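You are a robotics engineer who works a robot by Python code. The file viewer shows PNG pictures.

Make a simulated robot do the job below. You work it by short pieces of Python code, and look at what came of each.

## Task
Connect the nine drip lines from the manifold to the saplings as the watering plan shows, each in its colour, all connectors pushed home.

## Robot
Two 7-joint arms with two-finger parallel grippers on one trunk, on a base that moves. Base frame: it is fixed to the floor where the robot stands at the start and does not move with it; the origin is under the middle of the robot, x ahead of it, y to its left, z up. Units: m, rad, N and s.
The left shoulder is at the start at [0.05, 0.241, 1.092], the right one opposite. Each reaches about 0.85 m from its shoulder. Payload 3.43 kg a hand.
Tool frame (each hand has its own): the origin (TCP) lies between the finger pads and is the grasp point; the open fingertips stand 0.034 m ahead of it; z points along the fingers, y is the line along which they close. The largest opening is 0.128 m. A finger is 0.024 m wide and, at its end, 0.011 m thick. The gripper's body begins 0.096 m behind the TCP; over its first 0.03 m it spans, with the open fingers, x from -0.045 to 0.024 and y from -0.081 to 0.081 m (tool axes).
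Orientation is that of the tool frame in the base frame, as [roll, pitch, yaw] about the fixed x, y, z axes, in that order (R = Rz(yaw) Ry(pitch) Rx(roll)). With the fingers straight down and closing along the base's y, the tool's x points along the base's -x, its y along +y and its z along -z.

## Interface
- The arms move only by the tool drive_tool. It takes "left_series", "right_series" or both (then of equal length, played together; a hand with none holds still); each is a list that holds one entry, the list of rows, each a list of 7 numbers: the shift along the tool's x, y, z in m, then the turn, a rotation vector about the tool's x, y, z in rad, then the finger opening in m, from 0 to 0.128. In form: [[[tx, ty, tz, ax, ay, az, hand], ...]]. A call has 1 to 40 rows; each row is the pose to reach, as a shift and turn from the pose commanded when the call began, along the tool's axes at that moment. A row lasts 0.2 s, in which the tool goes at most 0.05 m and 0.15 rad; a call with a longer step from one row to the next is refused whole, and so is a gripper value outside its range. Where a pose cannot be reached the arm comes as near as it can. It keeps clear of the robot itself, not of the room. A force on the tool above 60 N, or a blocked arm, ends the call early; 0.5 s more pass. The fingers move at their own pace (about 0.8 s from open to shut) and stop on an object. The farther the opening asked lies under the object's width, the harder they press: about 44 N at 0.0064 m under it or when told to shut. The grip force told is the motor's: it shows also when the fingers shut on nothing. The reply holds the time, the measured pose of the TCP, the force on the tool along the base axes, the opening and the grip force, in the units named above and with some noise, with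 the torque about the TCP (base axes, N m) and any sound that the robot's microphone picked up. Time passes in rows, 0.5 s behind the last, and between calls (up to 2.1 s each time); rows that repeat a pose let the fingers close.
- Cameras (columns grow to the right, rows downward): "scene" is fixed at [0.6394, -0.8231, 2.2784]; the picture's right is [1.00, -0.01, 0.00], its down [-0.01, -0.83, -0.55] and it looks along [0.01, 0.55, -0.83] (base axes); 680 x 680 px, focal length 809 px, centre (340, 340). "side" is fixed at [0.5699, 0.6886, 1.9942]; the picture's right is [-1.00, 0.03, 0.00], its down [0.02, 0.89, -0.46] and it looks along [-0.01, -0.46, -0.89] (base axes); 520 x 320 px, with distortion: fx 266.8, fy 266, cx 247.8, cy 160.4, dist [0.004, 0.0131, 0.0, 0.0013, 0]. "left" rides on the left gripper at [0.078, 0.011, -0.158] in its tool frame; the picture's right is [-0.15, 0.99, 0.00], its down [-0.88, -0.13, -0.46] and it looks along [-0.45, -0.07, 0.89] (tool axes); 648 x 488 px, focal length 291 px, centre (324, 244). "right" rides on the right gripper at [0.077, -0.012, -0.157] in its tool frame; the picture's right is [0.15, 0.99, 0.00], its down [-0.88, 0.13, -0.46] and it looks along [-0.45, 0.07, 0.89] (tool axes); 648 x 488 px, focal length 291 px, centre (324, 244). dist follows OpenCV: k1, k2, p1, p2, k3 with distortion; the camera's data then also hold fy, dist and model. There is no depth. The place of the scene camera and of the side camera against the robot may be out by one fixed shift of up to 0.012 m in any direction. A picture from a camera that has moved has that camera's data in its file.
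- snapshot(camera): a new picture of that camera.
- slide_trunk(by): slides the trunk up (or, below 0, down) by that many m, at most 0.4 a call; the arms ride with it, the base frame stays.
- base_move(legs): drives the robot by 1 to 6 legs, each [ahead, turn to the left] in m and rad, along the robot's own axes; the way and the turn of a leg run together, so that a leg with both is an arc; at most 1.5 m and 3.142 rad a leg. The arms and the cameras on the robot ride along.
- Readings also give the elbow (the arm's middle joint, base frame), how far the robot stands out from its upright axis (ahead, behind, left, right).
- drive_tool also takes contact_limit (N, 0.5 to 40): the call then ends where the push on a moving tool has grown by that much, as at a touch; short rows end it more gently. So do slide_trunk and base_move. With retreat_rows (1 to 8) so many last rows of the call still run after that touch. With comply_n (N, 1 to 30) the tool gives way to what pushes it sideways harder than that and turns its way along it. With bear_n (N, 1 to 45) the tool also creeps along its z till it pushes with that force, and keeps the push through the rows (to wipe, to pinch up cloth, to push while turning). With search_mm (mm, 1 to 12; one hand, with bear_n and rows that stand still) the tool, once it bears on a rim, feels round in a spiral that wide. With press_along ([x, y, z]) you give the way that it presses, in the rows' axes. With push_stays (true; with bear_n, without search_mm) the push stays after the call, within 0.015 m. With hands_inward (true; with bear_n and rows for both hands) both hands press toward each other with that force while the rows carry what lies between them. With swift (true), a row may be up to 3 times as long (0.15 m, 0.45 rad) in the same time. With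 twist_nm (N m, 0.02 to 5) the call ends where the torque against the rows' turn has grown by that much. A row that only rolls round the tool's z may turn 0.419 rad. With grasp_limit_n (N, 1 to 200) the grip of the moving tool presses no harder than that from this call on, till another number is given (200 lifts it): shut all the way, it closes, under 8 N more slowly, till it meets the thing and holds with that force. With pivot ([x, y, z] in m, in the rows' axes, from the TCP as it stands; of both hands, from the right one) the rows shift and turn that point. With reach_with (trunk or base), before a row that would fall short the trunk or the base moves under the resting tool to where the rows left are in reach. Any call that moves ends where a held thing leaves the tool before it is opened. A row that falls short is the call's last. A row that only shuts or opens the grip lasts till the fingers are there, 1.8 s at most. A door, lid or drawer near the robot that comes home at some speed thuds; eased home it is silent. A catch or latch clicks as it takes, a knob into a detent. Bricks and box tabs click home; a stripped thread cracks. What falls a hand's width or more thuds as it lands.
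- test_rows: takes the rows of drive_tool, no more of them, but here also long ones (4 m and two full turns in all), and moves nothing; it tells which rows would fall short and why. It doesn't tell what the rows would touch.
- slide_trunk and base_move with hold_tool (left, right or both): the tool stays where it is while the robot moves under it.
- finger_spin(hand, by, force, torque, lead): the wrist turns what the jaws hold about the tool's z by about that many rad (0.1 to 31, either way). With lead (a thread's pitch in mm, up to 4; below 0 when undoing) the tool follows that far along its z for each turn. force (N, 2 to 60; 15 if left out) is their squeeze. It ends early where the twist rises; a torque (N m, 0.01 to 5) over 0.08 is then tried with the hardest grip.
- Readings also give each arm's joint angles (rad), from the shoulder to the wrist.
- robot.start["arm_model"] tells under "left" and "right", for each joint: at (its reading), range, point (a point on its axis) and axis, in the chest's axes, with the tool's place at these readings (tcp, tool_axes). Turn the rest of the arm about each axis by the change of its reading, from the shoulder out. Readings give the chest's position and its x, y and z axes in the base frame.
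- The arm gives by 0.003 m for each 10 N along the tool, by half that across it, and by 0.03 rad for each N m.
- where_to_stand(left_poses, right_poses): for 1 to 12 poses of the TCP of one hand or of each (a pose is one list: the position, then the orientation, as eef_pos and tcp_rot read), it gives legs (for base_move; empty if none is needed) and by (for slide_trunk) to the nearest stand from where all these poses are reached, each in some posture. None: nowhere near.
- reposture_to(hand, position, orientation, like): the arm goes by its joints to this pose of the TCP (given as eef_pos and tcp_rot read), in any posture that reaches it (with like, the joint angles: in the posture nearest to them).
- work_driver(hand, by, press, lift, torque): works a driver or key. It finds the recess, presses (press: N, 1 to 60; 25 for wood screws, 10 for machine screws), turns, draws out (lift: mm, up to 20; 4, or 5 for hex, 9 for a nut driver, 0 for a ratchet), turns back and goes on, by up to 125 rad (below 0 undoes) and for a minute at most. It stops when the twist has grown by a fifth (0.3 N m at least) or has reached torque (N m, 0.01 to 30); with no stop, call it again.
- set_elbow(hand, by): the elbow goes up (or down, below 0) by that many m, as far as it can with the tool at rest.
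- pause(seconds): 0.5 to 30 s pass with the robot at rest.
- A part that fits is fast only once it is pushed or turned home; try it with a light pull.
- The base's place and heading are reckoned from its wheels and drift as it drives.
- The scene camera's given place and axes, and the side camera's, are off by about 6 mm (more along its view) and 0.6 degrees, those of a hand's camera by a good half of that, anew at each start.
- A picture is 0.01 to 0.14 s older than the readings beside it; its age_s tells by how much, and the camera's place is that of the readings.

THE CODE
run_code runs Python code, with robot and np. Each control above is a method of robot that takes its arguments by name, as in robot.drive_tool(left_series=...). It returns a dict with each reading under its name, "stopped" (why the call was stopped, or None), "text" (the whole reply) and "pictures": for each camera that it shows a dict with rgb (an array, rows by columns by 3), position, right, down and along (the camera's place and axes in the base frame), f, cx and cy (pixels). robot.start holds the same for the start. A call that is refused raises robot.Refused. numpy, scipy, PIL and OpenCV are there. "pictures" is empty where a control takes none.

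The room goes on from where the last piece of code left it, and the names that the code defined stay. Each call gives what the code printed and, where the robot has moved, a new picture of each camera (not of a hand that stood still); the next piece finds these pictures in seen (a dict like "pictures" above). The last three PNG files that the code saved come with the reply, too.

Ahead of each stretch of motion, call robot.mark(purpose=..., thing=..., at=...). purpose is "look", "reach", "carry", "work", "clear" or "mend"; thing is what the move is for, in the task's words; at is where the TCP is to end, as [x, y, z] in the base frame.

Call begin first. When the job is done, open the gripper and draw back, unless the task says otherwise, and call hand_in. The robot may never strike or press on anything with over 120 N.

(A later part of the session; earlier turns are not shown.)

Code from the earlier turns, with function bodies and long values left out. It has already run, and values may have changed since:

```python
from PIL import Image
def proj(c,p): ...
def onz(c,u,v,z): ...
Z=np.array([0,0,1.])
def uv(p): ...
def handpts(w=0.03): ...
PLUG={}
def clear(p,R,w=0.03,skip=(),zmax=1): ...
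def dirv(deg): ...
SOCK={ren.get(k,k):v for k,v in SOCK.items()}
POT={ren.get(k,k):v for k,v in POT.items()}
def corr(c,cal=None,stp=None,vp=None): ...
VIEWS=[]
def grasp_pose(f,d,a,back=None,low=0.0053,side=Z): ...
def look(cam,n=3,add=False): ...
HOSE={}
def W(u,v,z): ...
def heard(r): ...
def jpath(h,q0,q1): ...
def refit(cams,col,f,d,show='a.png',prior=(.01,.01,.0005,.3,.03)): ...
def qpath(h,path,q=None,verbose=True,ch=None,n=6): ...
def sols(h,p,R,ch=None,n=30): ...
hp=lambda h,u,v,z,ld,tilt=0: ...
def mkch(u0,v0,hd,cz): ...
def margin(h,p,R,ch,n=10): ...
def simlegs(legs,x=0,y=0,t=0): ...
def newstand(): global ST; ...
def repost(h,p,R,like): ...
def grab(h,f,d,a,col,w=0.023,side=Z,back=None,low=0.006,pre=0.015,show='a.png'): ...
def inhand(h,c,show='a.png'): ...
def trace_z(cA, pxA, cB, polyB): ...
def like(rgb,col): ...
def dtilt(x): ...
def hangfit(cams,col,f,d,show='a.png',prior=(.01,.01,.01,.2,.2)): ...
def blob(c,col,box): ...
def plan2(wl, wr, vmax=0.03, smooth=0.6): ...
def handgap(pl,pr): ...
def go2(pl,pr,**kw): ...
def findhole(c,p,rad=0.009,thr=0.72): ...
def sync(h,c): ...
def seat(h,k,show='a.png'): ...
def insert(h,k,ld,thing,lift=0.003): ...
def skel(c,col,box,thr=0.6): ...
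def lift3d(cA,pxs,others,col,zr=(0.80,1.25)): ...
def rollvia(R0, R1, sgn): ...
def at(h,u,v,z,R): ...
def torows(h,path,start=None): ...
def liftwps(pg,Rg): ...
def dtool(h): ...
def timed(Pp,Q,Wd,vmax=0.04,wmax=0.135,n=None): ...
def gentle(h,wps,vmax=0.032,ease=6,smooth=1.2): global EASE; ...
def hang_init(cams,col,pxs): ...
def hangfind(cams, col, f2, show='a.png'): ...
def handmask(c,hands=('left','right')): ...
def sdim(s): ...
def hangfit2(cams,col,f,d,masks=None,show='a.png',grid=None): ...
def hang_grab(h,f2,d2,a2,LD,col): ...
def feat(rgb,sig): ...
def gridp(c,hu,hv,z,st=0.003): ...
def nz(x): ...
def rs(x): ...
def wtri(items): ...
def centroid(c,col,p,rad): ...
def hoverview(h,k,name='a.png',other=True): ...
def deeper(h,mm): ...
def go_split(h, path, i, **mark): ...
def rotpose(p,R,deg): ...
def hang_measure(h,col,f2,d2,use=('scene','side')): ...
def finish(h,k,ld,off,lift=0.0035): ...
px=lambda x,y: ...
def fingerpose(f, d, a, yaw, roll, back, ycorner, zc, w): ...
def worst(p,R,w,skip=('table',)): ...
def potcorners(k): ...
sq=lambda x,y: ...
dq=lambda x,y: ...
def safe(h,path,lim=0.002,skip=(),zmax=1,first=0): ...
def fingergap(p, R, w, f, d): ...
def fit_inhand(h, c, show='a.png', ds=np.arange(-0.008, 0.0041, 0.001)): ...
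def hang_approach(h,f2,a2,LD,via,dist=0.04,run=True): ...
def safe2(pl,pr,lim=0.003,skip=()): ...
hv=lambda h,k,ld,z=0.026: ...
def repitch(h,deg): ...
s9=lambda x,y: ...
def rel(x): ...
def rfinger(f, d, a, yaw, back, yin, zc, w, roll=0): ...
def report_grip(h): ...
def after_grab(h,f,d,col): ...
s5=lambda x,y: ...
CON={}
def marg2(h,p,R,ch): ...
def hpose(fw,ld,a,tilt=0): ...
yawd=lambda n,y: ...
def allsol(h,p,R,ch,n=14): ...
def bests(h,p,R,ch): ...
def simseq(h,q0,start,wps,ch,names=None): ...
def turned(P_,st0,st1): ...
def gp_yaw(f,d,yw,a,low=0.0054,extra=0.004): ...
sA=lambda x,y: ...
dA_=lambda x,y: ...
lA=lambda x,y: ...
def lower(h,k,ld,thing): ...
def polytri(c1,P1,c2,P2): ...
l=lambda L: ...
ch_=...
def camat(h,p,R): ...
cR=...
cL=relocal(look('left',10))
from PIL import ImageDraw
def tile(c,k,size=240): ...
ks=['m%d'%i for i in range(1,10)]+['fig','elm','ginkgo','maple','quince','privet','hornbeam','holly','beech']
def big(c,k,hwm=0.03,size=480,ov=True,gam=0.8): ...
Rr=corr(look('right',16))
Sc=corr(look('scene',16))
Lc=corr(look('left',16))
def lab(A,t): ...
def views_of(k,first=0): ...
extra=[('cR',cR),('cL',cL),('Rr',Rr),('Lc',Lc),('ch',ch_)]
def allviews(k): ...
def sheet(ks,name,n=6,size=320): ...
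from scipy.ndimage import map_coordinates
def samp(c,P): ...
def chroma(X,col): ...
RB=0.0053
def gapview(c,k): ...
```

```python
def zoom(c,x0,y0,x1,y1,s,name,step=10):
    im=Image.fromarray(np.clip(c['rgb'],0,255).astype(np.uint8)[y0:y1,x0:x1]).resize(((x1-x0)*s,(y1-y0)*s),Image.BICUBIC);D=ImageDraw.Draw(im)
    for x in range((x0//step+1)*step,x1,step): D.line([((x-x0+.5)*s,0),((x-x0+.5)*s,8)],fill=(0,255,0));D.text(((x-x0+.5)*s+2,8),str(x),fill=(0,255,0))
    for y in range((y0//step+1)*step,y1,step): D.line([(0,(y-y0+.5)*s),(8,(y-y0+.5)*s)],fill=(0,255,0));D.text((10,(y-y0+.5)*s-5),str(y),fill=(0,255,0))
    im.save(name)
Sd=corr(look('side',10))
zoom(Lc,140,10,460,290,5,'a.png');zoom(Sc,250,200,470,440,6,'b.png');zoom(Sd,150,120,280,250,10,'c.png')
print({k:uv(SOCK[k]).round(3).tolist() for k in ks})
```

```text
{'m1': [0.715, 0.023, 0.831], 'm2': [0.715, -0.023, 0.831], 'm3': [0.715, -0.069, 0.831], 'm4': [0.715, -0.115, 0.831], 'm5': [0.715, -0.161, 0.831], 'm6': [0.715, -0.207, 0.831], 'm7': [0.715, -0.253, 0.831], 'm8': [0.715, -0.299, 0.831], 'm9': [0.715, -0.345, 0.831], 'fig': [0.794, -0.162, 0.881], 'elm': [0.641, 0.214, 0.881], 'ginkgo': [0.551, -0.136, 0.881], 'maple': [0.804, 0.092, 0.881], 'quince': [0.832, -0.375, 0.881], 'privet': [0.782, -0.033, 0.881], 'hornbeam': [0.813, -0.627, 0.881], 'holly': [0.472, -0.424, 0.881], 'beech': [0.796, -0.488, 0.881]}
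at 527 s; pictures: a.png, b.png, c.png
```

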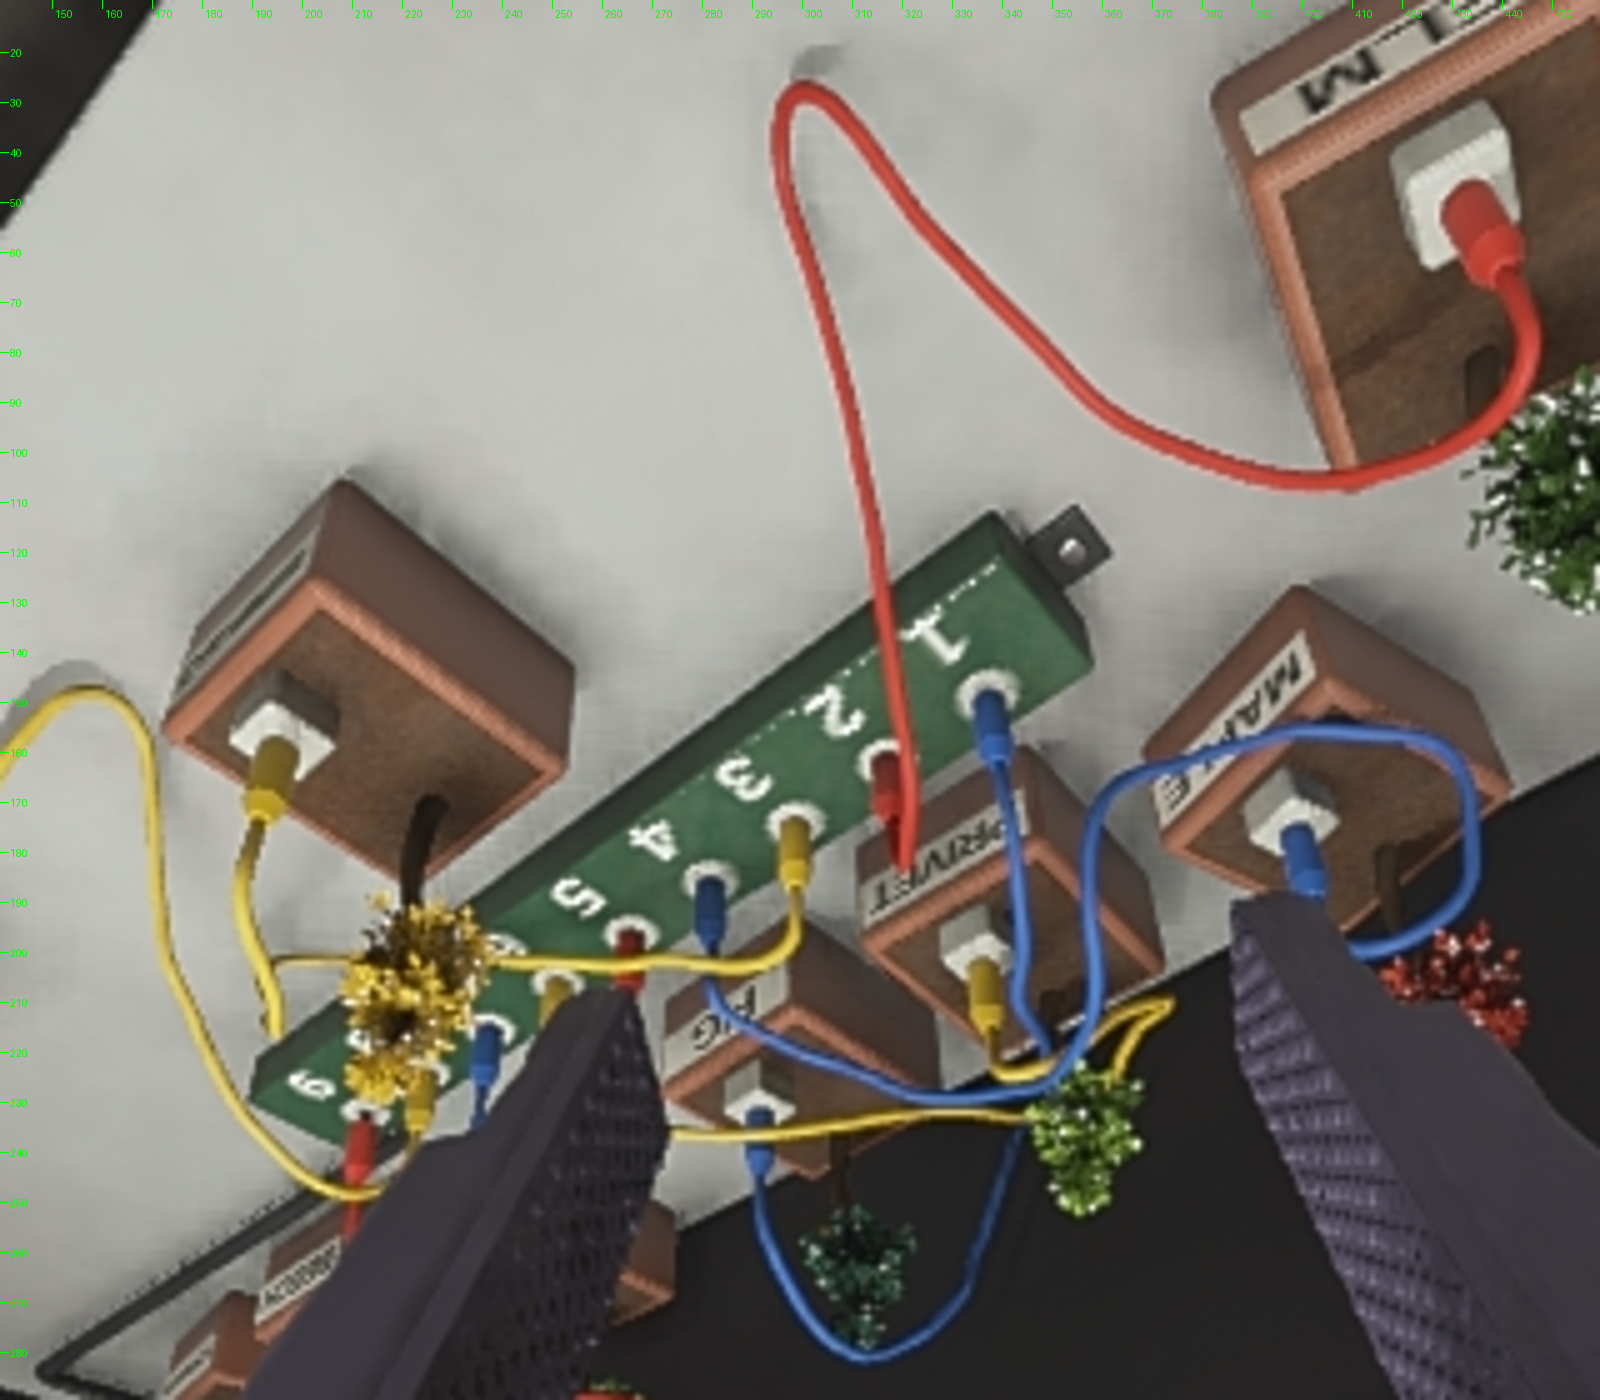

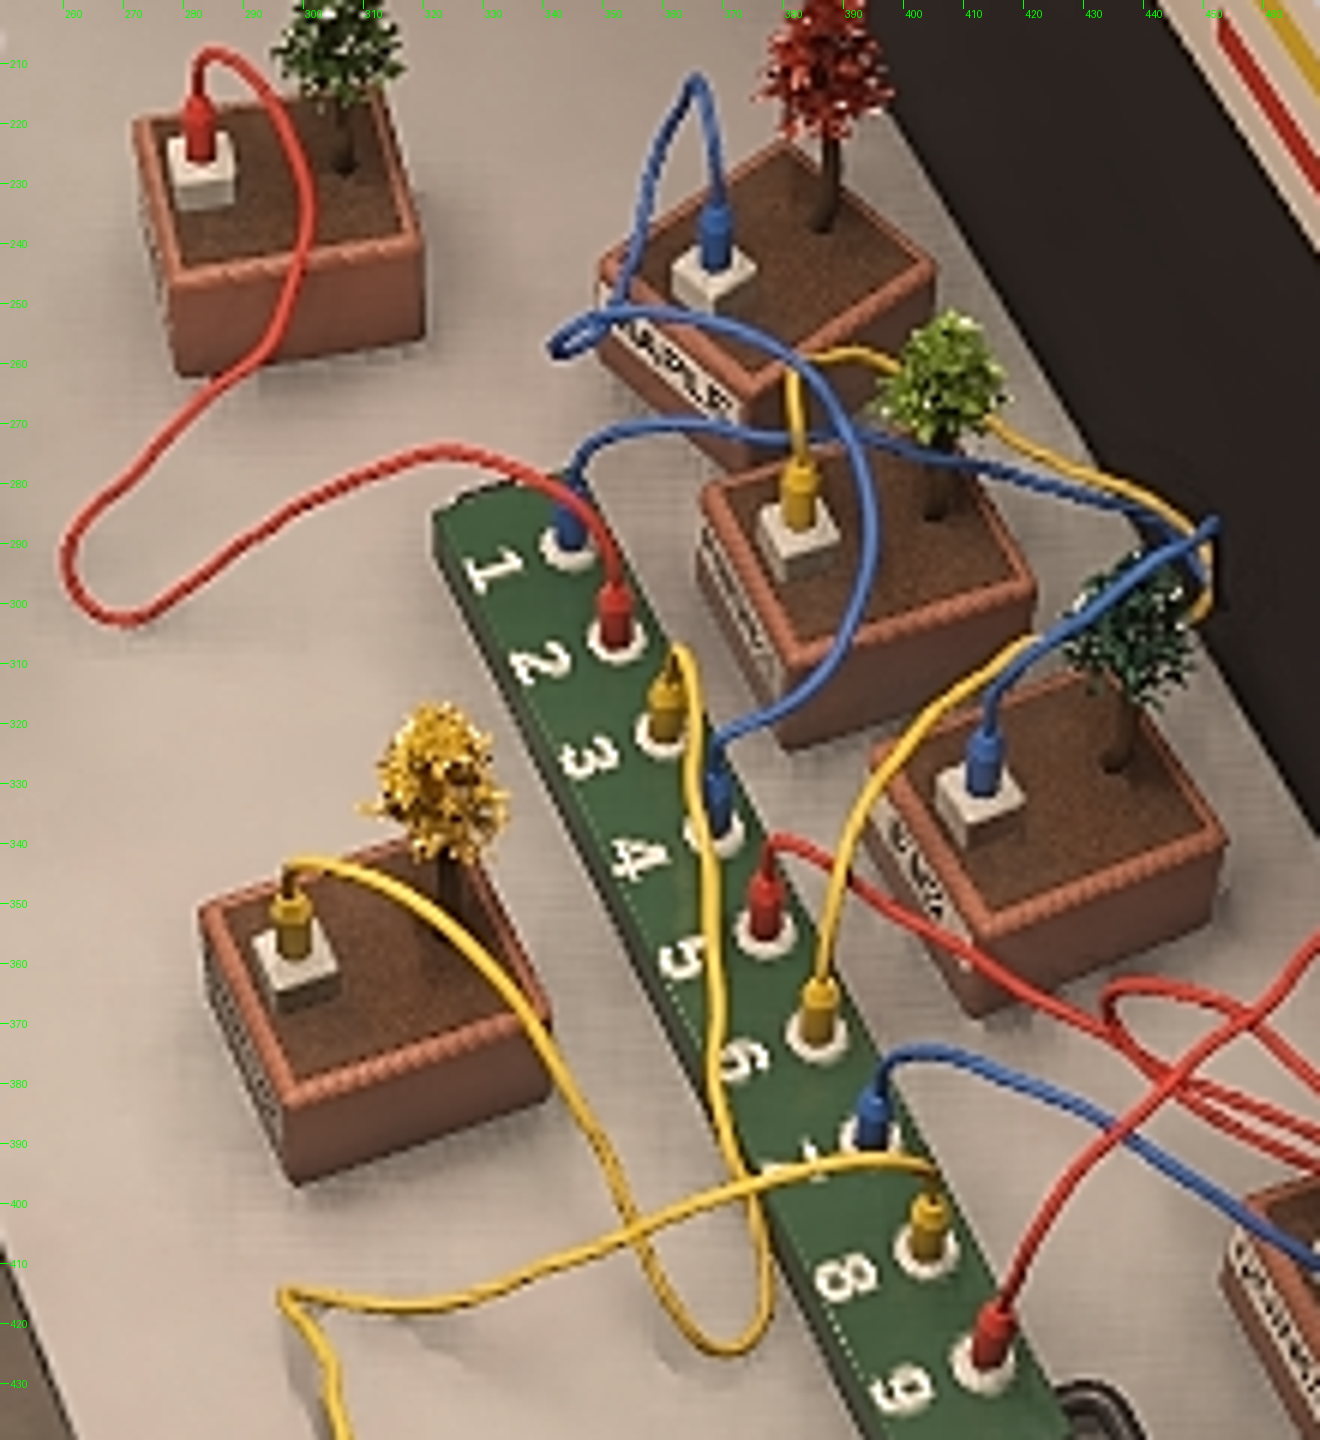

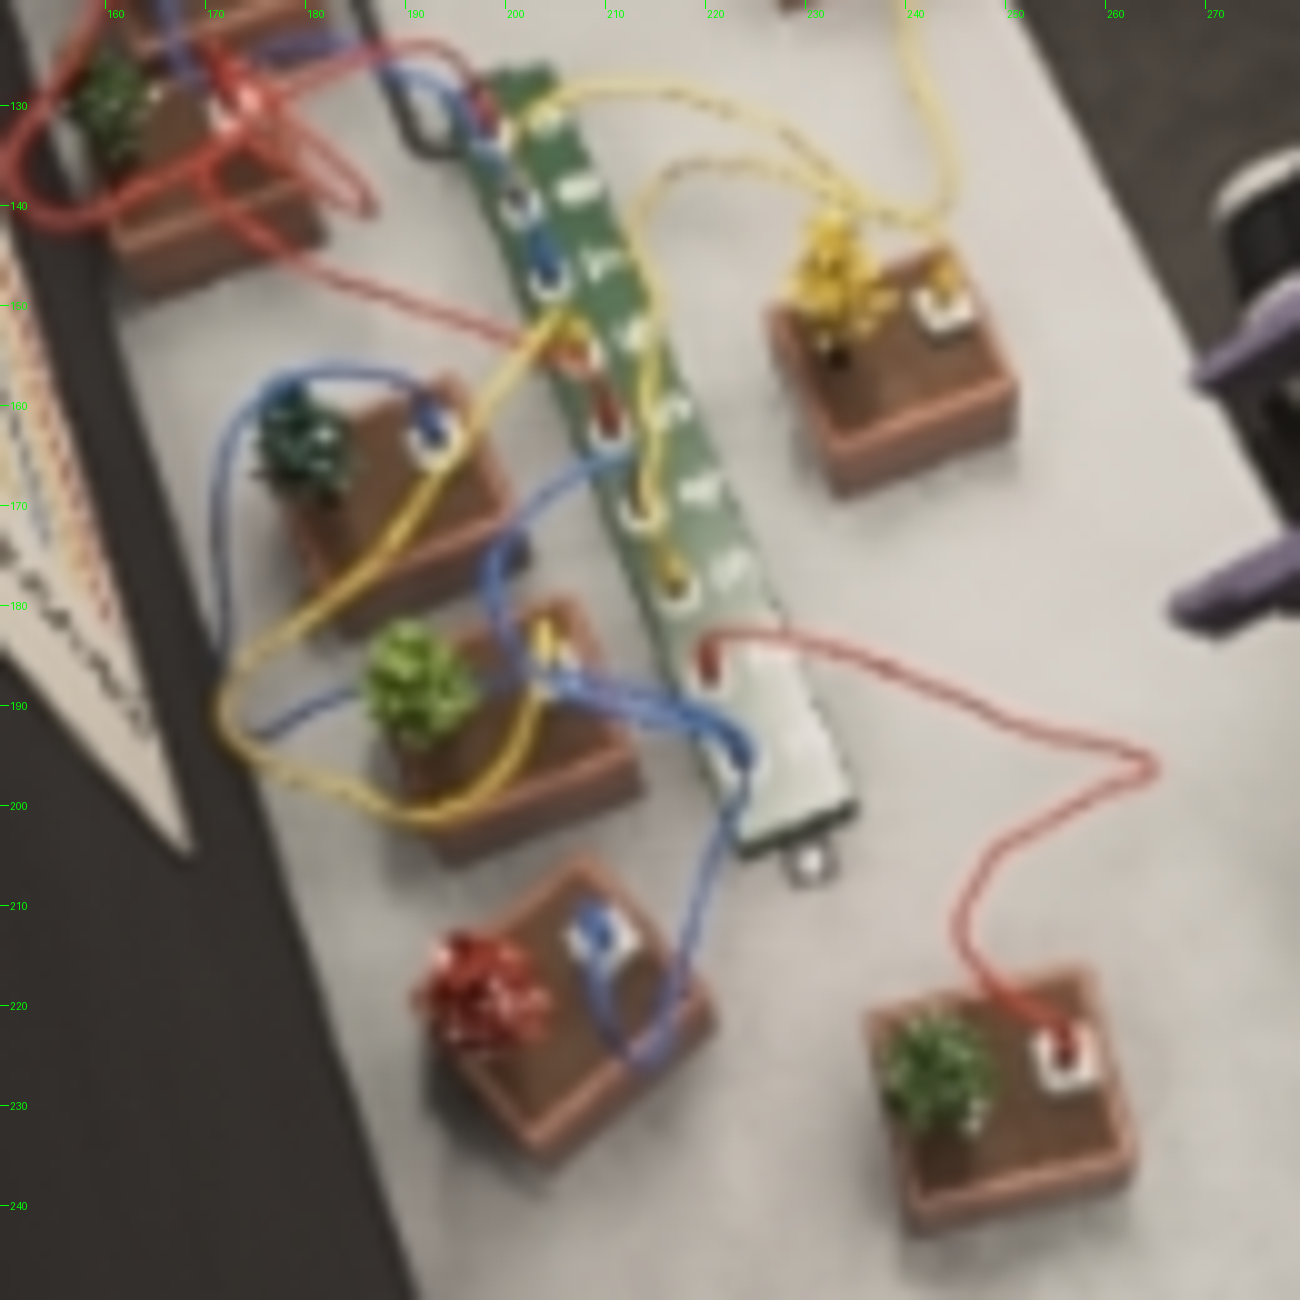

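```python
fs=lambda L:np.array([(250+x/6-.5,200+y/6-.5) for x,y in L]);fl=lambda L:np.array([(140+x/5-.5,10+y/5-.5) for x,y in L]);fd=lambda L:np.array([(150+x/10-.5,120+y/10-.5) for x,y in L])
def dens(P,step):
    s=np.r_[0,np.cumsum(np.linalg.norm(np.diff(P,axis=0),axis=1))];t=np.linspace(0,s[-1],int(s[-1]/step)+2);return np.stack([np.interp(t,s,P[:,i]) for i in range(P.shape[1])],1)
def curve(P,others,z0):
    P=dens(P,4);zs=np.arange(0.802,1.08,0.002);X=np.array([[onz(Sc,*a,z) for z in zs] for a in P]);C=np.zeros(X.shape[:2])
    for c,Q in others:
        Q=dens(Q,0.7);pr=proj(c,X.reshape(-1,3));C+=np.minimum(np.linalg.norm(pr[:,None]-Q[None],axis=2).min(1),4).reshape(C.shape)**2
    D=C[0]+((zs-z0)/0.004)**2;B=[]
    T=((zs[:,None]-zs[None])/0.012)**2
    for i in range(1,len(P)):
        M=D[None]+T;B.append(M.argmin(1));D=M.min(1)+C[i]
    j=D.argmin();idx=[j]
    for b in B[::-1]: j=b[j];idx.append(j)
    idx=idx[::-1];return np.array([X[i,j] for i,j in enumerate(idx)])
HO={}
HO['r2']=curve(fs([(615,585),(600,525),(545,480),(450,450),(340,490),(200,580),(125,620),(65,565),(110,490),(200,400),(270,350),(305,220),(280,120),(215,52),(198,95)]),[(Lc,fl([(892,815),(905,865),(912,800),(880,580),(840,370),(780,160),(800,92),(850,120),(930,230),(1100,405),(1250,475),(1350,483),(1480,430),(1530,350),(1505,270)])),(Sd,fd([(710,650),(730,632),(850,655),(1000,720),(1155,765),(1000,850),(960,920),(1000,985),(1065,1030)]))],0.863)
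HO['b1']=curve(fs([(570,490),(590,445),(660,425),(780,438),(880,440),(1000,465),(1140,505)]),[(Lc,fl([(997,755),(1015,850),(1020,980),(1045,1050),(1020,1140)])),(Sd,fd([(745,750),(700,715),(560,690),(360,690),(255,740)]))],0.865)
HO['y3']=curve(fs([(668,675),(680,648),(693,700),(697,790),(712,880),(715,1000),(715,1110),(745,1180),(768,1280),(730,1352),(690,1320),(640,1230),(590,1110),(520,1000),(420,905),(330,862),(290,870),(290,895)]),[(Lc,fl([(795,880),(793,935),(750,965),(620,963),(490,963),(340,962),(275,965),(275,1035),(262,965),(242,900),(262,820)])),(Sd,fd([(672,560),(650,510),(650,400),(655,310),(638,220),(680,172),(760,165),(850,200),(940,260)]))],0.863)
HO['b4']=curve(fs([(716,775),(722,738),(800,695),(855,620),(868,520),(850,430),(810,370),(730,322),(630,310),(555,345),(565,355),(620,305),(645,190),(695,78),(716,170),(716,205)]),[(Lc,fl([(710,945),(712,1000),(780,1050),(920,1098),(1030,1092),(1090,1030),(1090,850),(1120,780),(1230,745),(1400,735),(1470,780),(1465,890),(1400,945),(1345,950),(1310,890)])),(Sd,fd([(635,480),(610,460),(540,500),(490,570),(510,650),(560,680),(700,710),(745,760),(715,870),(680,980),(650,1065),(600,1000),(595,930)]))],0.865)
HO['r5']=curve(fs([(766,875),(775,840),(830,865),(950,940),(1110,1030)]),[(Sd,fd([(600,385),(570,355),(480,335),(300,275),(210,200)])),(cL,np.array([(448,12),(459,25),(455,50),(435,85),(420,125),(412,160)],float))],0.863)
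HO['y6']=curve(fs([(820,980),(835,880),(870,790),(940,705),(1030,640),(1210,600)]),[(Sd,fd([(575,340),(560,315),(500,385),(380,560),(250,665),(222,720)])),(cL,np.array([(409,49),(417,64),(450,70),(500,66),(565,62),(585,77),(615,60),(645,38)],float))],0.863)
for k,v in HO.items(): print(k,[uv(x).round(3).tolist() for x in v[::2]])
def showc(c,x0,y0,x1,y1,s,name):
    zoom(c,x0,y0,x1,y1,s,name);im=Image.open(name);D=ImageDraw.Draw(im)
    for v in HO.values():
        q=(proj(c,np.array(v))-[x0,y0]+.5)*s;D.line([tuple(a) for a in q],fill=(0,255,0),width=1)
    im.save(name)
showc(Lc,140,10,460,290,4,'a.png');showc(Sd,150,120,280,250,8,'b.png')
```

```text
r2 [[0.714, -0.022, 0.862], [0.712, -0.015, 0.882], [0.702, -0.01, 0.902], [0.691, -0.001, 0.912], [0.678, 0.011, 0.912], [0.664, 0.019, 0.914], [0.651, 0.029, 0.9], [0.636, 0.037, 0.888], [0.622, 0.045, 0.872], [0.608, 0.051, 0.856], [0.594, 0.058, 0.838], [0.579, 0.063, 0.824], [0.564, 0.069, 0.81], [0.55, 0.075, 0.81], [0.542, 0.091, 0.814], [0.548, 0.098, 0.826], [0.561, 0.102, 0.84], [0.575, 0.104, 0.852], [0.59, 0.108, 0.86], [0.606, 0.113, 0.866], [0.623, 0.116, 0.872], [0.636, 0.123, 0.878], [0.646, 0.134, 0.888], [0.655, 0.144, 0.9], [0.659, 0.157, 0.91], [0.66, 0.17, 0.922], [0.658, 0.185, 0.93], [0.651, 0.202, 0.934], [0.644, 0.211, 0.926]]
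b1 [[0.714, 0.023, 0.864], [0.721, 0.022, 0.888], [0.735, 0.013, 0.9], [0.749, 0.005, 0.906], [0.763, -0.005, 0.908], [0.778, -0.013, 0.908], [0.793, -0.02, 0.908], [0.809, -0.025, 0.906], [0.823, -0.034, 0.906], [0.837, -0.044, 0.906], [0.851, -0.053, 0.904], [0.87, -0.053, 0.888], [0.888, -0.057, 0.876], [0.905, -0.062, 0.866]]
y3 [[0.715, -0.069, 0.866], [0.716, -0.081, 0.888], [0.711, -0.1, 0.886], [0.706, -0.115, 0.88], [0.701, -0.13, 0.874], [0.698, -0.146, 0.868], [0.694, -0.159, 0.86], [0.688, -0.175, 0.856], [0.683, -0.19, 0.85], [0.676, -0.205, 0.846], [0.671, -0.22, 0.84], [0.669, -0.233, 0.832], [0.67, -0.247, 0.824], [0.669, -0.261, 0.816], [0.667, -0.275, 0.808], [0.655, -0.289, 0.808], [0.642, -0.299, 0.812], [0.632, -0.29, 0.824], [0.628, -0.28, 0.838], [0.623, -0.27, 0.854], [0.621, -0.259, 0.866], [0.618, -0.249, 0.882], [0.615, -0.239, 0.896], [0.61, -0.229, 0.908], [0.606, -0.217, 0.918], [0.6, -0.206, 0.928], [0.593, -0.194, 0.934], [0.585, -0.181, 0.94], [0.577, -0.169, 0.944], [0.566, -0.157, 0.944], [0.555, -0.146, 0.94], [0.549, -0.139, 0.916]]
b4 [[0.714, -0.115, 0.866], [0.719, -0.115, 0.89], [0.735, -0.114, 0.894], [0.751, -0.11, 0.898], [0.765, -0.101, 0.902], [0.777, -0.091, 0.908], [0.784, -0.078, 0.916], [0.79, -0.065, 0.924], [0.793, -0.049, 0.93], [0.794, -0.033, 0.936], [0.791, -0.016, 0.94], [0.781, -0.003, 0.944], [0.77, 0.009, 0.95], [0.757, 0.021, 0.946], [0.743, 0.029, 0.946], [0.73, 0.039, 0.932], [0.724, 0.058, 0.902], [0.746, 0.079, 0.88], [0.766, 0.098, 0.87], [0.777, 0.117, 0.872], [0.789, 0.135, 0.874], [0.8, 0.145, 0.884], [0.807, 0.145, 0.906], [0.807, 0.128, 0.936], [0.799, 0.101, 0.942], [0.8, 0.093, 0.924]]
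r5 [[0.713, -0.161, 0.868], [0.719, -0.163, 0.886], [0.728, -0.179, 0.892], [0.738, -0.19, 0.886], [0.749, -0.199, 0.878], [0.758, -0.214, 0.878], [0.768, -0.225, 0.874], [0.778, -0.238, 0.872], [0.787, -0.251, 0.872], [0.798, -0.261, 0.866]]
y6 [[0.715, -0.205, 0.864], [0.718, -0.202, 0.886], [0.724, -0.193, 0.898], [0.732, -0.184, 0.908], [0.744, -0.172, 0.912], [0.759, -0.16, 0.91], [0.775, -0.149, 0.908], [0.793, -0.137, 0.902], [0.813, -0.126, 0.894], [0.833, -0.115, 0.886], [0.854, -0.11, 0.876], [0.875, -0.106, 0.866], [0.896, -0.103, 0.858], [0.918, -0.097, 0.846]]
at 527 s; pictures: a.png, b.png
```

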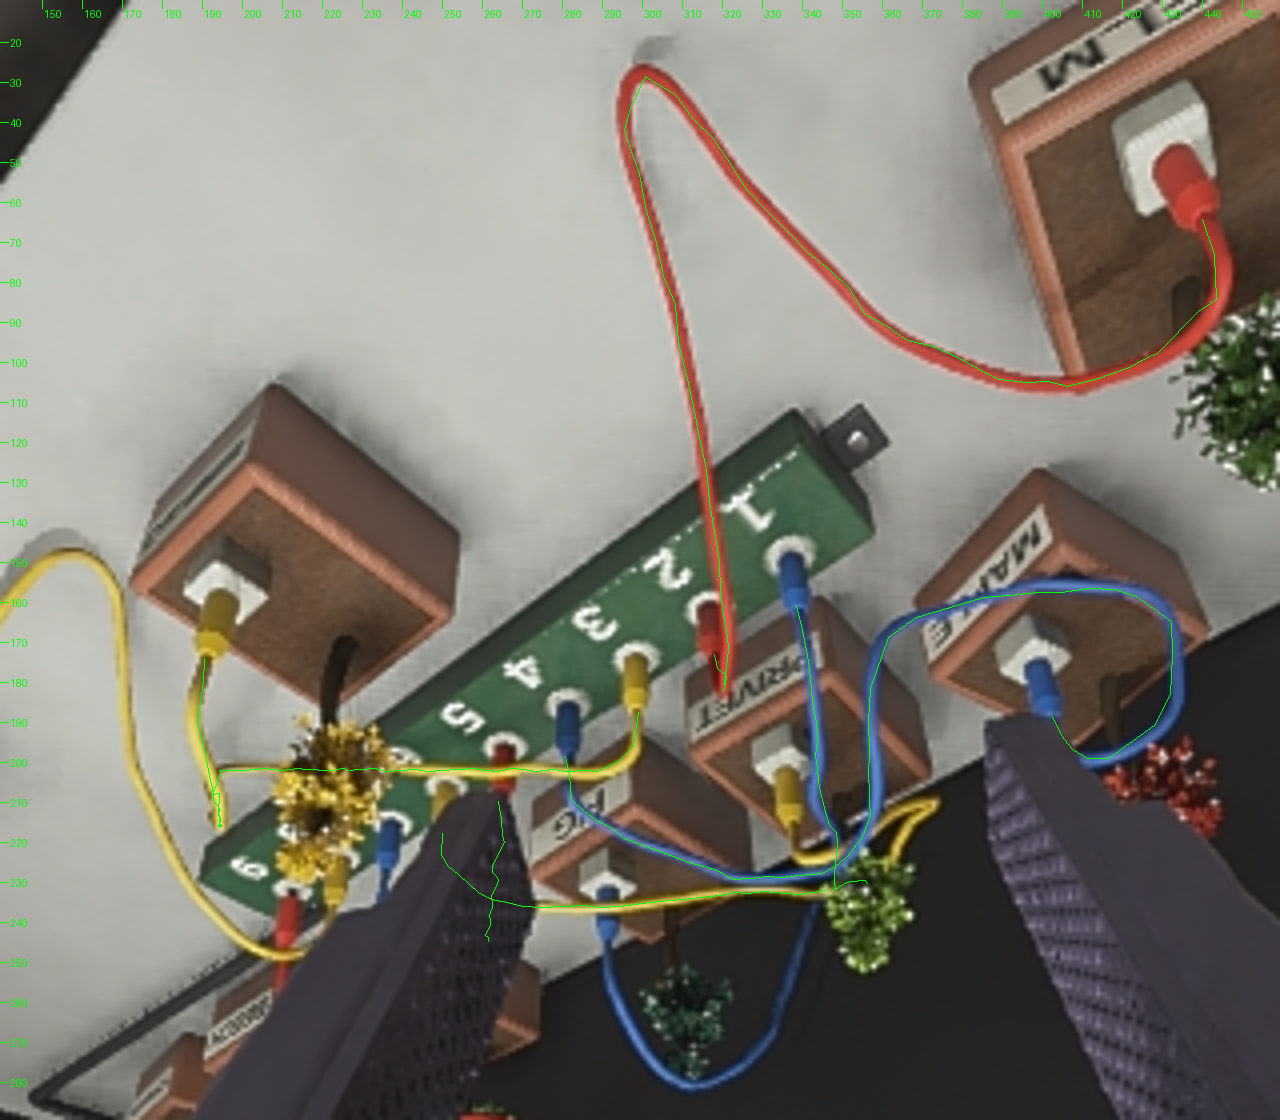

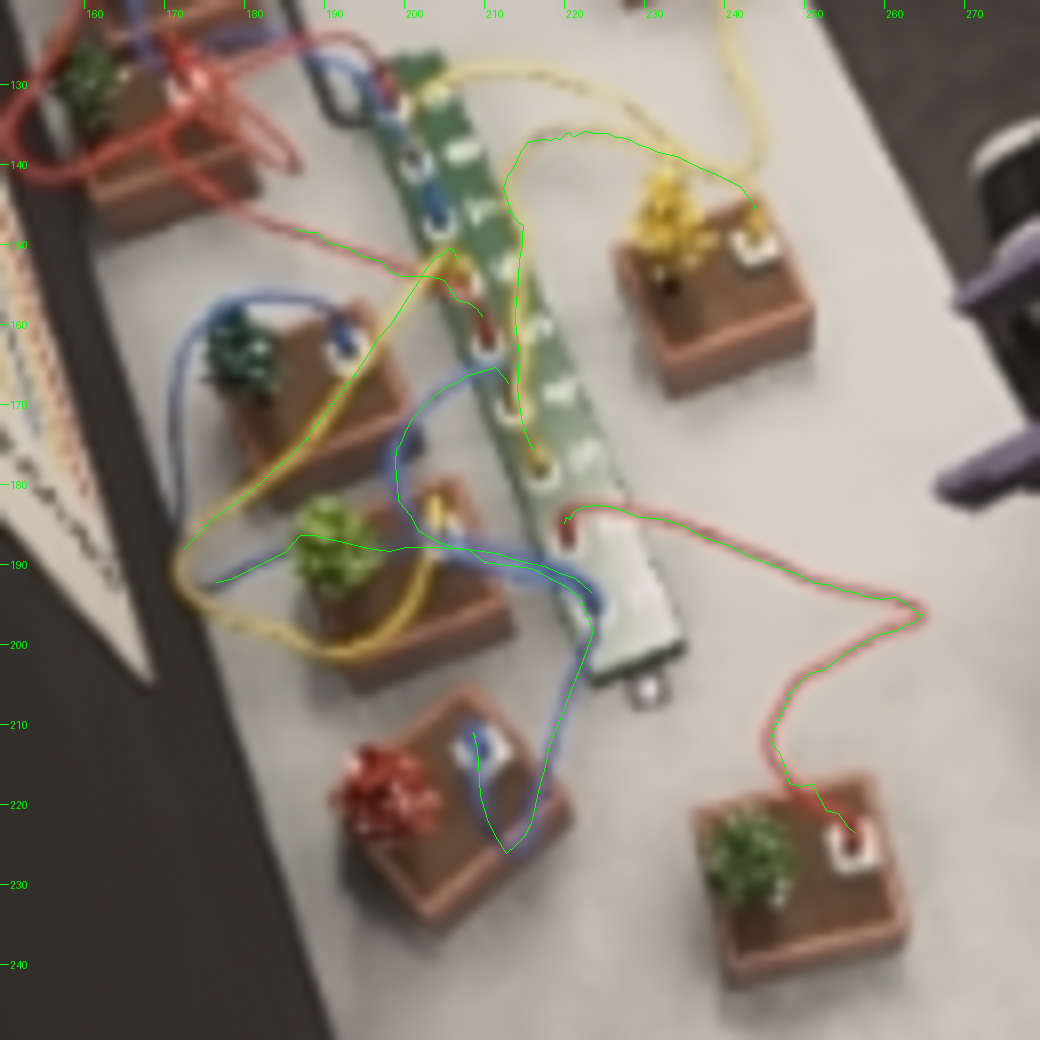

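```python
for k,v in HO.items(): HOSE[k]=list(v[::2])+[v[-1]]
HOSE['r9']=[W(0.716,-0.345,0.87),W(0.72,-0.343,0.895),W(0.74,-0.335,0.93),W(0.78,-0.33,0.95)]
HP=np.vstack([dens(np.array(v),0.002) for v in HOSE.values()]);HN=np.concatenate([[k]*len(dens(np.array(v),0.002)) for k,v in HOSE.items()])
def hosegap(p,R,w):
    # exact boxes for the fingers, spheres for the rest
    t=(HP-p)@R;d=np.full(len(t),1.)
    for sy in(-1,1):
        for zc,zh,th in((0.019,0.015,0.011),(-0.046,0.05,0.018)):
            e=np.abs(t-[0,sy*(w/2+th/2),zc])-[0.012,th/2,zh];d=np.minimum(d,np.linalg.norm(np.maximum(e,0),axis=1)+np.minimum(e.max(1),0))
    H=handpts(w);H=H[H[:,2]<-0.09];d=np.minimum(d,(np.linalg.norm(t[:,None]-H[None,:,:3],axis=2)-H[:,3]).min(1));d-=0.0022;i=d.argmin();return d[i],HN[i]
def rigid(p,R,w,k):
    return clear(p,R,w,skip=tuple(HOSE)+('manifold','plug_'+k,'cube_'+k,'table'))
def scan(k,lds,As=(45,55,62,70,78),w=0.02,g=0.002):
    for ld in lds:
        s=''
        for a in As:
            p,R=grasp_pose(SOCK[k]+Z*g,-Z,np.radians(a),low=0.009,side=dirv(ld),back=0.024*np.cos(np.radians(a))+0.004)
            hg=min(hosegap(p-R[:,2]*b,R,w) for b in(0,0.015,0.03,0.05));rg=min(rigid(p-R[:,2]*b,R,w,k) for b in(0,0.03))
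            s+=' | %d: %3.0f %s %3.0f %s'%(a,hg[0]*1000,hg[1],rg[0]*1000,rg[1][:9])
        print(k,ld,s)
for k in('m1','m3','m4','m5'): scan(k,(90,110,130,150,165,180,195,210,230,250,270))
scan('ginkgo',(90,110,130,150,180,210,240));scan('m9',(170,179,188))
```

```text
m1 90  | 45: -11 b4 -26 tree_elm | 55:  -9 b4 -31 tree_elm | 62:  -6 b4 -15 tree_elm | 70:  -5 b4  10 tree_elm | 78:  -8 b4  21 plug_mapl
m1 110  | 45: -24 r2 -28 plug_elm | 55:  -7 b4  -6 tree_elm | 62: -10 b4   2 tree_elm | 70: -10 b4  21 tree_elm | 78: -10 b4  28 plug_m2
m1 130  | 45:   8 b1  -5 tree_elm | 55:   3 b4  15 tree_elm | 62:  -1 b4  22 plug_m2 | 70:  -3 b4  22 plug_m2 | 78:  -5 b4  22 plug_m2
m1 150  | 45:  -3 r2  18 plug_m2 | 55:  -3 r2  18 plug_m2 | 62:  -2 r2  18 plug_m2 | 70:  -2 r2  18 plug_m2 | 78:  -1 r2  18 plug_m2
m1 165  | 45:  -7 r2  17 plug_m2 | 55:  -9 r2  17 plug_m2 | 62: -11 r2  17 plug_m2 | 70:  -9 r2  17 plug_m2 | 78:  -5 r2  17 plug_m2
m1 180  | 45:  -0 r2  18 plug_m2 | 55:  -4 r2  17 plug_m2 | 62:  -8 r2  17 plug_m2 | 70: -11 r2  16 plug_m2 | 78:  -7 r2  15 plug_m2
m1 195  | 45: -11 r2  15 plug_m2 | 55:  -7 r2  14 plug_m2 | 62:  -7 r2  14 plug_m2 | 70: -11 r2  14 plug_m2 | 78:  -6 r2  15 plug_m2
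m1 210  | 45:  -3 r2 -22 tree_gink | 55: -10 r2   9 plug_m2 | 62: -11 r2  10 plug_m2 | 70: -11 r2   9 plug_m2 | 78:  -4 r2   9 plug_m2
m1 230  | 45: -16 y3 -26 tree_gink | 55: -11 r2 -32 tree_gink | 62: -10 r2 -23 tree_gink | 70: -10 r2  -1 tree_gink | 78:   0 r2   6 plug_m2
m1 250  | 45:  -5 r2 -10 tree_gink | 55:  -3 r2  -7 plug_m2 | 62:  -7 r2  -4 plug_m2 | 70: -11 r2   3 plug_m2 | 78:  -5 r2  11 plug_m2
m1 270  | 45:  -2 r2  -3 tree_gink | 55:  -6 r2   3 plug_m2 | 62:  -9 r2   5 plug_m2 | 70: -11 r2  10 plug_m2 | 78:  -9 b1  15 plug_priv
m3 90  | 45: -11 r2   1 tree_elm | 55:  -7 b4   3 plug_m2 | 62:  -3 b4   5 plug_m2 | 70:   5 b4  10 plug_m2 | 78:   7 y3  16 plug_m2
m3 110  | 45:  -6 r2  -6 plug_m2 | 55:  -2 b4  -7 plug_m2 | 62:  -1 b4  -4 plug_m2 | 70:   6 b4   3 plug_m2 | 78:   7 y3  11 plug_m2
m3 130  | 45:  -6 r2  -0 plug_m2 | 55:  -3 r2  -1 plug_m2 | 62:   3 r2  -1 plug_m2 | 70:   7 y3   1 plug_m2 | 78:   5 y3   6 plug_m2
m3 150  | 45:   8 y3   8 tree_gink | 55:   8 y3   2 tree_gink | 62:   7 y3   4 tree_gink | 70:   5 y3   3 tree_gink | 78:   3 y3   3 tree_gink
m3 165  | 45:   8 y3 -17 tree_gink | 55:   7 y3 -15 tree_gink | 62:   6 y3 -17 tree_gink | 70:   4 y3 -13 tree_gink | 78:   1 y3   3 tree_gink
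m3 180  | 45:   7 y3 -27 tree_gink | 55:   6 y3 -29 tree_gink | 62:   5 y3 -22 tree_gink | 70:   1 y3  -2 tree_gink | 78:  -4 y3  15 plug_m2
m3 195  | 45:   5 y3 -33 tree_gink | 55:   1 y3 -32 tree_gink | 62:  -2 y3 -12 tree_gink | 70:  -5 y3  -0 tree_gink | 78:  -9 y3   3 tree_gink
m3 210  | 45:  -2 y3 -44 tree_gink | 55:  -6 y3 -32 tree_gink | 62:  -7 y3 -14 tree_gink | 70: -10 y3 -20 tree_gink | 78: -11 y3 -12 tree_gink
m3 230  | 45: -10 y3 -33 tree_gink | 55: -11 y3 -31 tree_gink | 62: -10 y3 -12 tree_gink | 70:  -8 y3   1 plug_m4 | 78:  -7 y3   4 tree_gink
m3 250  | 45: -11 b4 -33 tree_gink | 55:  -7 b4 -29 tree_gink | 62:  -4 b4 -30 tree_gink | 70:   0 y3  -9 tree_gink | 78:   1 y3  11 plug_m4
m3 270  | 45: -11 b4  -0 tree_gink | 55:  -7 b4 -10 plug_fig | 62:  -2 b4   0 tree_gink | 70:   4 y3  -3 tree_gink | 78:   6 y3   2 tree_gink
m4 90  | 45:  -4 b4   3 plug_priv | 55:  -5 b4   2 plug_priv | 62:   2 y3   1 plug_priv | 70:   0 y3  10 plug_m3 | 78:  -2 b4  12 tree_gink
m4 110  | 45:  -8 b4  -6 plug_m3 | 55:  -6 y3  -7 plug_m3 | 62:  -5 y3  -4 plug_m3 | 70:  -4 y3   1 tree_gink | 78:  -3 y3  -1 tree_gink
m4 130  | 45:  -6 y3  -0 plug_m3 | 55:  -8 y3 -11 tree_gink | 62: -11 y3 -13 tree_gink | 70: -11 y3  -9 tree_gink | 78:  -7 y3 -14 tree_gink
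m4 150  | 45:   2 y3 -34 tree_gink | 55:  -1 y3 -26 tree_gink | 62:  -5 y3 -34 tree_gink | 70:  -9 y3 -27 tree_gink | 78: -11 y3  -6 tree_gink
m4 165  | 45:  -4 y3 -29 tree_gink | 55:  -4 y3 -28 tree_gink | 62:  -6 y3 -29 tree_gink | 70:  -7 y3 -11 tree_gink | 78:  -9 y3  10 tree_gink
m4 180  | 45:  -6 y3 -29 tree_gink | 55:  -7 y3 -32 tree_gink | 62:  -7 y3 -24 tree_gink | 70:  -7 y3  -2 tree_gink | 78:  -8 y3  -3 tree_gink
m4 195  | 45:  -7 y3 -29 tree_gink | 55:  -7 y3 -30 tree_gink | 62:  -7 y3 -21 tree_gink | 70:  -7 y3  -6 tree_gink | 78:  -6 y3  -9 tree_gink
m4 210  | 45:  -9 y3 -32 tree_gink | 55:  -7 y3 -32 tree_gink | 62:  -5 y3 -27 tree_gink | 70:  -4 y3  -5 tree_gink | 78:  -2 y3   5 tree_gink
m4 230  | 45:  -6 y3 -27 tree_gink | 55:  -0 r5 -25 tree_gink | 62:   2 r5 -28 tree_gink | 70:   0 y3 -21 tree_gink | 78:  -1 y3  -1 tree_gink
m4 250  | 45: -10 r5  -6 tree_gink | 55:  -3 r5 -17 tree_gink | 62:  -0 y3 -15 tree_gink | 70:  -0 y3 -15 tree_gink | 78:  -0 y3 -16 tree_gink
m4 270  | 45: -10 y6   4 plug_m5 | 55:  -8 y3   3 plug_m5 | 62:  -7 y3   5 plug_m5 | 70:  -7 y3  -2 tree_gink | 78:  -6 y3  -1 tree_gink
m5 90  | 45: -13 b4  -5 plug_priv | 55:  -8 y3   3 plug_m4 | 62:  -8 y3   5 plug_m4 | 70:  -7 y3  -2 tree_gink | 78:  -7 y3  -1 tree_gink
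m5 110  | 45: -11 b4  -6 tree_gink | 55:  -8 b4 -17 tree_gink | 62:  -7 y3 -14 tree_gink | 70:  -7 y3 -15 tree_gink | 78:  -7 y3 -16 tree_gink
m5 130  | 45: -10 y3 -27 tree_gink | 55:  -7 y3 -25 tree_gink | 62:  -7 y3 -28 tree_gink | 70:  -7 y3 -21 tree_gink | 78:  -7 y3  -1 tree_gink
m5 150  | 45: -11 y3 -32 tree_gink | 55: -10 y3 -32 tree_gink | 62:  -7 y3 -27 tree_gink | 70:  -6 y3  -5 tree_gink | 78:  -4 y3   5 tree_gink
m5 165  | 45:  -8 y3 -29 tree_gink | 55:  -8 y3 -30 tree_gink | 62:  -8 y3 -21 tree_gink | 70:  -8 y3  -7 tree_gink | 78:  -4 y3  -9 tree_gink
m5 180  | 45:  -7 y3 -29 tree_gink | 55:  -7 y3 -32 tree_gink | 62:  -7 y3 -24 tree_gink | 70:  -7 y3  -2 tree_gink | 78:  -7 y3  -3 tree_gink
m5 195  | 45:  -7 y3 -29 tree_gink | 55:  -7 y3 -29 tree_gink | 62:  -7 y3 -29 tree_gink | 70:  -7 y3 -11 tree_gink | 78:  -7 y3  10 tree_gink
m5 210  | 45:  -9 y3 -34 tree_gink | 55:  -7 y3 -26 tree_gink | 62:  -7 y3 -34 tree_gink | 70:  -7 y3 -27 tree_gink | 78:  -7 y3  -6 tree_gink
m5 230  | 45:  -8 y3  -0 plug_m6 | 55:  -8 y3 -11 tree_gink | 62:  -8 y3 -13 tree_gink | 70:  -8 y3  -9 tree_gink | 78:  -7 y3 -13 tree_gink
m5 250  | 45:  -9 y6  -6 plug_m6 | 55: -10 y6  -7 plug_m6 | 62: -11 y6  -4 plug_m6 | 70: -11 y6   1 tree_gink | 78: -11 r5  -1 tree_gink
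m5 270  | 45:  -6 r5   4 plug_m6 | 55: -10 r5   3 plug_m6 | 62: -11 r5   5 plug_m6 | 70: -10 y6  10 plug_m6 | 78: -10 y6  12 tree_gink
ginkgo 90  | 45:   7 y3  13 tree_gink | 55:   7 y3  11 tree_gink | 62:   6 y3   8 tree_gink | 70:   6 y3   6 tree_gink | 78:   6 y3   3 tree_gink
ginkgo 110  | 45:   6 y3  20 tree_gink | 55:   6 y3  18 tree_gink | 62:   5 y3  16 tree_gink | 70:   5 y3  12 tree_gink | 78:   5 y3   8 tree_gink
ginkgo 130  | 45:   5 y3  25 tree_gink | 55:   5 y3  24 tree_gink | 62:   5 y3  23 tree_gink | 70:   5 y3  19 tree_gink | 78:   5 y3  15 tree_gink
ginkgo 150  | 45:   5 y3  29 tree_gink | 55:   5 y3  30 tree_gink | 62:   5 y3  29 tree_gink | 70:   4 y3  26 tree_gink | 78:   4 y3  22 tree_gink
ginkgo 180  | 45:   5 y3  30 pot_ginkg | 55:   5 y3  30 pot_ginkg | 62:   4 y3  30 pot_ginkg | 70:   3 y3  29 pot_ginkg | 78:   1 y3  29 pot_ginkg
ginkgo 210  | 45:   6 y3  28 tree_gink | 55:   5 y3  29 tree_gink | 62:   4 y3  28 tree_gink | 70:   2 y3  25 tree_gink | 78:  -2 y3  21 tree_gink
ginkgo 240  | 45:   7 y3  21 tree_gink | 55:   5 y3  20 tree_gink | 62:   1 y3  18 tree_gink | 70:  -4 y3  15 tree_gink | 78:  -9 y3  10 tree_gink
m9 170  | 45:   3 y8   5 tree_holl | 55:   9 r9  16 plug_m8 | 62:   8 r9  15 plug_m8 | 70:   8 r9  14 plug_m8 | 78:   7 r9  15 plug_m8
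m9 179  | 45:  -6 y8  -4 tree_holl | 55:   9 r9  17 plug_m8 | 62:   8 r9  17 plug_m8 | 70:   8 r9  16 plug_m8 | 78:   7 r9  15 plug_m8
m9 188  | 45:  -8 y8  -3 tree_holl | 55:   9 r9  -2 tree_holl | 62:   8 r9   7 tree_holl | 70:   8 r9  17 plug_m8 | 78:   8 r9  17 plug_m8
at 527 s; pictures: none, as the robot has not moved
```

```python
def gpose(k,ld,a,g=0.002,up=0.004,low=0.009):
    return grasp_pose(SOCK[k]+Z*g,-Z,np.radians(a),low=low,side=dirv(ld),back=0.024*np.cos(np.radians(a))+up)
def scan2(k,lds,As,w=0.019,g=0.002,up=0.006,low=0.009):
    for ld in lds:
        s=''
        for a in As:
            p,R=gpose(k,ld,a,g,up,low)
            hg=min(hosegap(p-R[:,2]*b,R,w) for b in(0,0.015,0.03,0.05));rg=min(rigid(p-R[:,2]*b,R,w,k) for b in(0,0.015,0.03))
            s+=' | %d: %3.0f %s %3.0f %s'%(a,hg[0]*1000,hg[1],rg[0]*1000,rg[1][:9])
        print(k,ld,s)
scan2('m1',(124,130,136,142),(46,50,54,58,62),up=0.005)
for k in('m3','m4','m5'): scan2(k,(65,72,79,86,93,100),(64,68,72,76,82),up=0.007)
```

```text
m1 124  | 46:   5 b4  -9 tree_elm | 50:   3 b4   2 tree_elm | 54:   0 b4  14 tree_elm | 58:  -2 b4  24 plug_m2 | 62:  -3 b4  24 plug_m2
m1 130  | 46:   7 b1  -3 tree_elm | 50:   6 b4   4 tree_elm | 54:   3 b4  13 tree_elm | 58:   1 b4  22 tree_elm | 62:  -1 b4  23 plug_m2
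m1 136  | 46:   7 b1   8 tree_elm | 50:   7 b1  11 tree_elm | 54:   7 b4  17 tree_elm | 58:   4 b4  21 plug_m2 | 62:   2 b4  21 plug_m2
m1 142  | 46:   5 r2  20 plug_m2 | 50:   4 r2  20 plug_m2 | 54:   4 r2  20 plug_m2 | 58:   3 r2  20 plug_m2 | 62:   3 r2  20 plug_m2
m3 65  | 64:   6 b4 -13 tree_priv | 68:   6 y3  -9 tree_priv | 72:   6 y3  -3 tree_priv | 76:   5 y3   4 tree_priv | 82:   4 y3  13 plug_m2
m3 72  | 64:   4 b4  -3 tree_priv | 68:   6 y3  -3 tree_priv | 72:   6 y3  -1 tree_priv | 76:   6 y3   3 tree_priv | 82:   5 y3  12 tree_priv
m3 79  | 64:   1 b4   1 plug_m2 | 68:   7 y3   5 plug_m2 | 72:   6 y3   6 tree_priv | 76:   6 y3   7 tree_priv | 82:   6 y3  11 tree_priv
m3 86  | 64:   1 b4   4 plug_m2 | 68:   7 b4   7 plug_m2 | 72:   7 y3  11 plug_m2 | 76:   7 y3  14 plug_m2 | 82:   6 y3  14 tree_priv
m3 93  | 64:   0 b4   5 plug_m2 | 68:   4 b4   8 plug_m2 | 72:   7 y3  11 plug_m2 | 76:   7 y3  14 plug_m2 | 82:   7 y3  19 plug_m2
m3 100  | 64:   3 b4   1 plug_m2 | 68:   6 b4   5 plug_m2 | 72:   7 y3   8 plug_m2 | 76:   7 y3  12 plug_m2 | 82:   7 y3  17 plug_m2
m4 65  | 64:  -6 y3  -2 plug_m3 | 68:  -6 y3   2 plug_m3 | 72:  -7 b4   5 plug_m3 | 76:  -9 b4   9 plug_m3 | 82: -11 b4  13 plug_m3
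m4 72  | 64:  -3 y3  -0 plug_m3 | 68:  -3 b4   3 plug_m3 | 72:  -5 b4   7 plug_m3 | 76:  -7 b4  10 plug_m3 | 82: -10 b4  15 plug_m3
m4 79  | 64:   0 y3   1 plug_m3 | 68:  -0 y3   5 plug_m3 | 72:  -2 b4   8 plug_m3 | 76:  -5 b4  12 plug_m3 | 82:  -9 b4  17 tree_gink
m4 86  | 64:   1 y3   4 plug_m3 | 68:  -0 y3   7 plug_m3 | 72:  -1 y3  11 plug_m3 | 76:  -3 b4  14 plug_m3 | 82:  -7 b4   9 tree_gink
m4 93  | 64:   1 y3   4 plug_priv | 68:  -0 y3   8 plug_m3 | 72:  -1 y3  11 plug_m3 | 76:  -2 y3  12 tree_gink | 82:  -4 b4   3 tree_gink
m4 100  | 64:   1 y3   1 plug_m3 | 68:  -0 y3   5 plug_m3 | 72:  -1 y3   8 plug_m3 | 76:  -2 y3   5 tree_gink | 82:  -3 y3  -0 tree_gink
m5 65  | 64:  -5 y3  -2 plug_m4 | 68:  -5 y3   2 plug_m4 | 72:  -5 y3   5 plug_m4 | 76:  -5 y3   9 plug_m4 | 82:  -4 y3   7 tree_gink
m5 72  | 64:  -7 y3  -0 plug_m4 | 68:  -6 y3   3 plug_m4 | 72:  -5 y3   7 plug_m4 | 76:  -4 y3   9 tree_gink | 82:  -3 y3   2 tree_gink
m5 79  | 64:  -6 y3   1 plug_m4 | 68:  -6 y3   5 plug_m4 | 72:  -5 y3   7 tree_gink | 76:  -4 y3   2 tree_gink | 82:  -3 y3  -0 tree_gink
m5 86  | 64:  -6 y3   4 plug_m4 | 68:  -6 y3   4 tree_gink | 72:  -6 y3   0 tree_gink | 76:  -5 y3  -1 tree_gink | 82:  -5 y3   1 tree_gink
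m5 93  | 64:  -8 y3  -1 tree_gink | 68:  -8 y3  -4 tree_gink | 72:  -7 y3  -4 tree_gink | 76:  -7 y3  -2 tree_gink | 82:  -6 y3  -2 tree_gink
m5 100  | 64:  -8 y3  -8 tree_gink | 68:  -8 y3  -8 tree_gink | 72:  -8 y3  -4 tree_gink | 76:  -7 y3  -5 tree_gink | 82:  -6 y3  -9 tree_gink
at 527 s; pictures: none, as the robot has not moved
```

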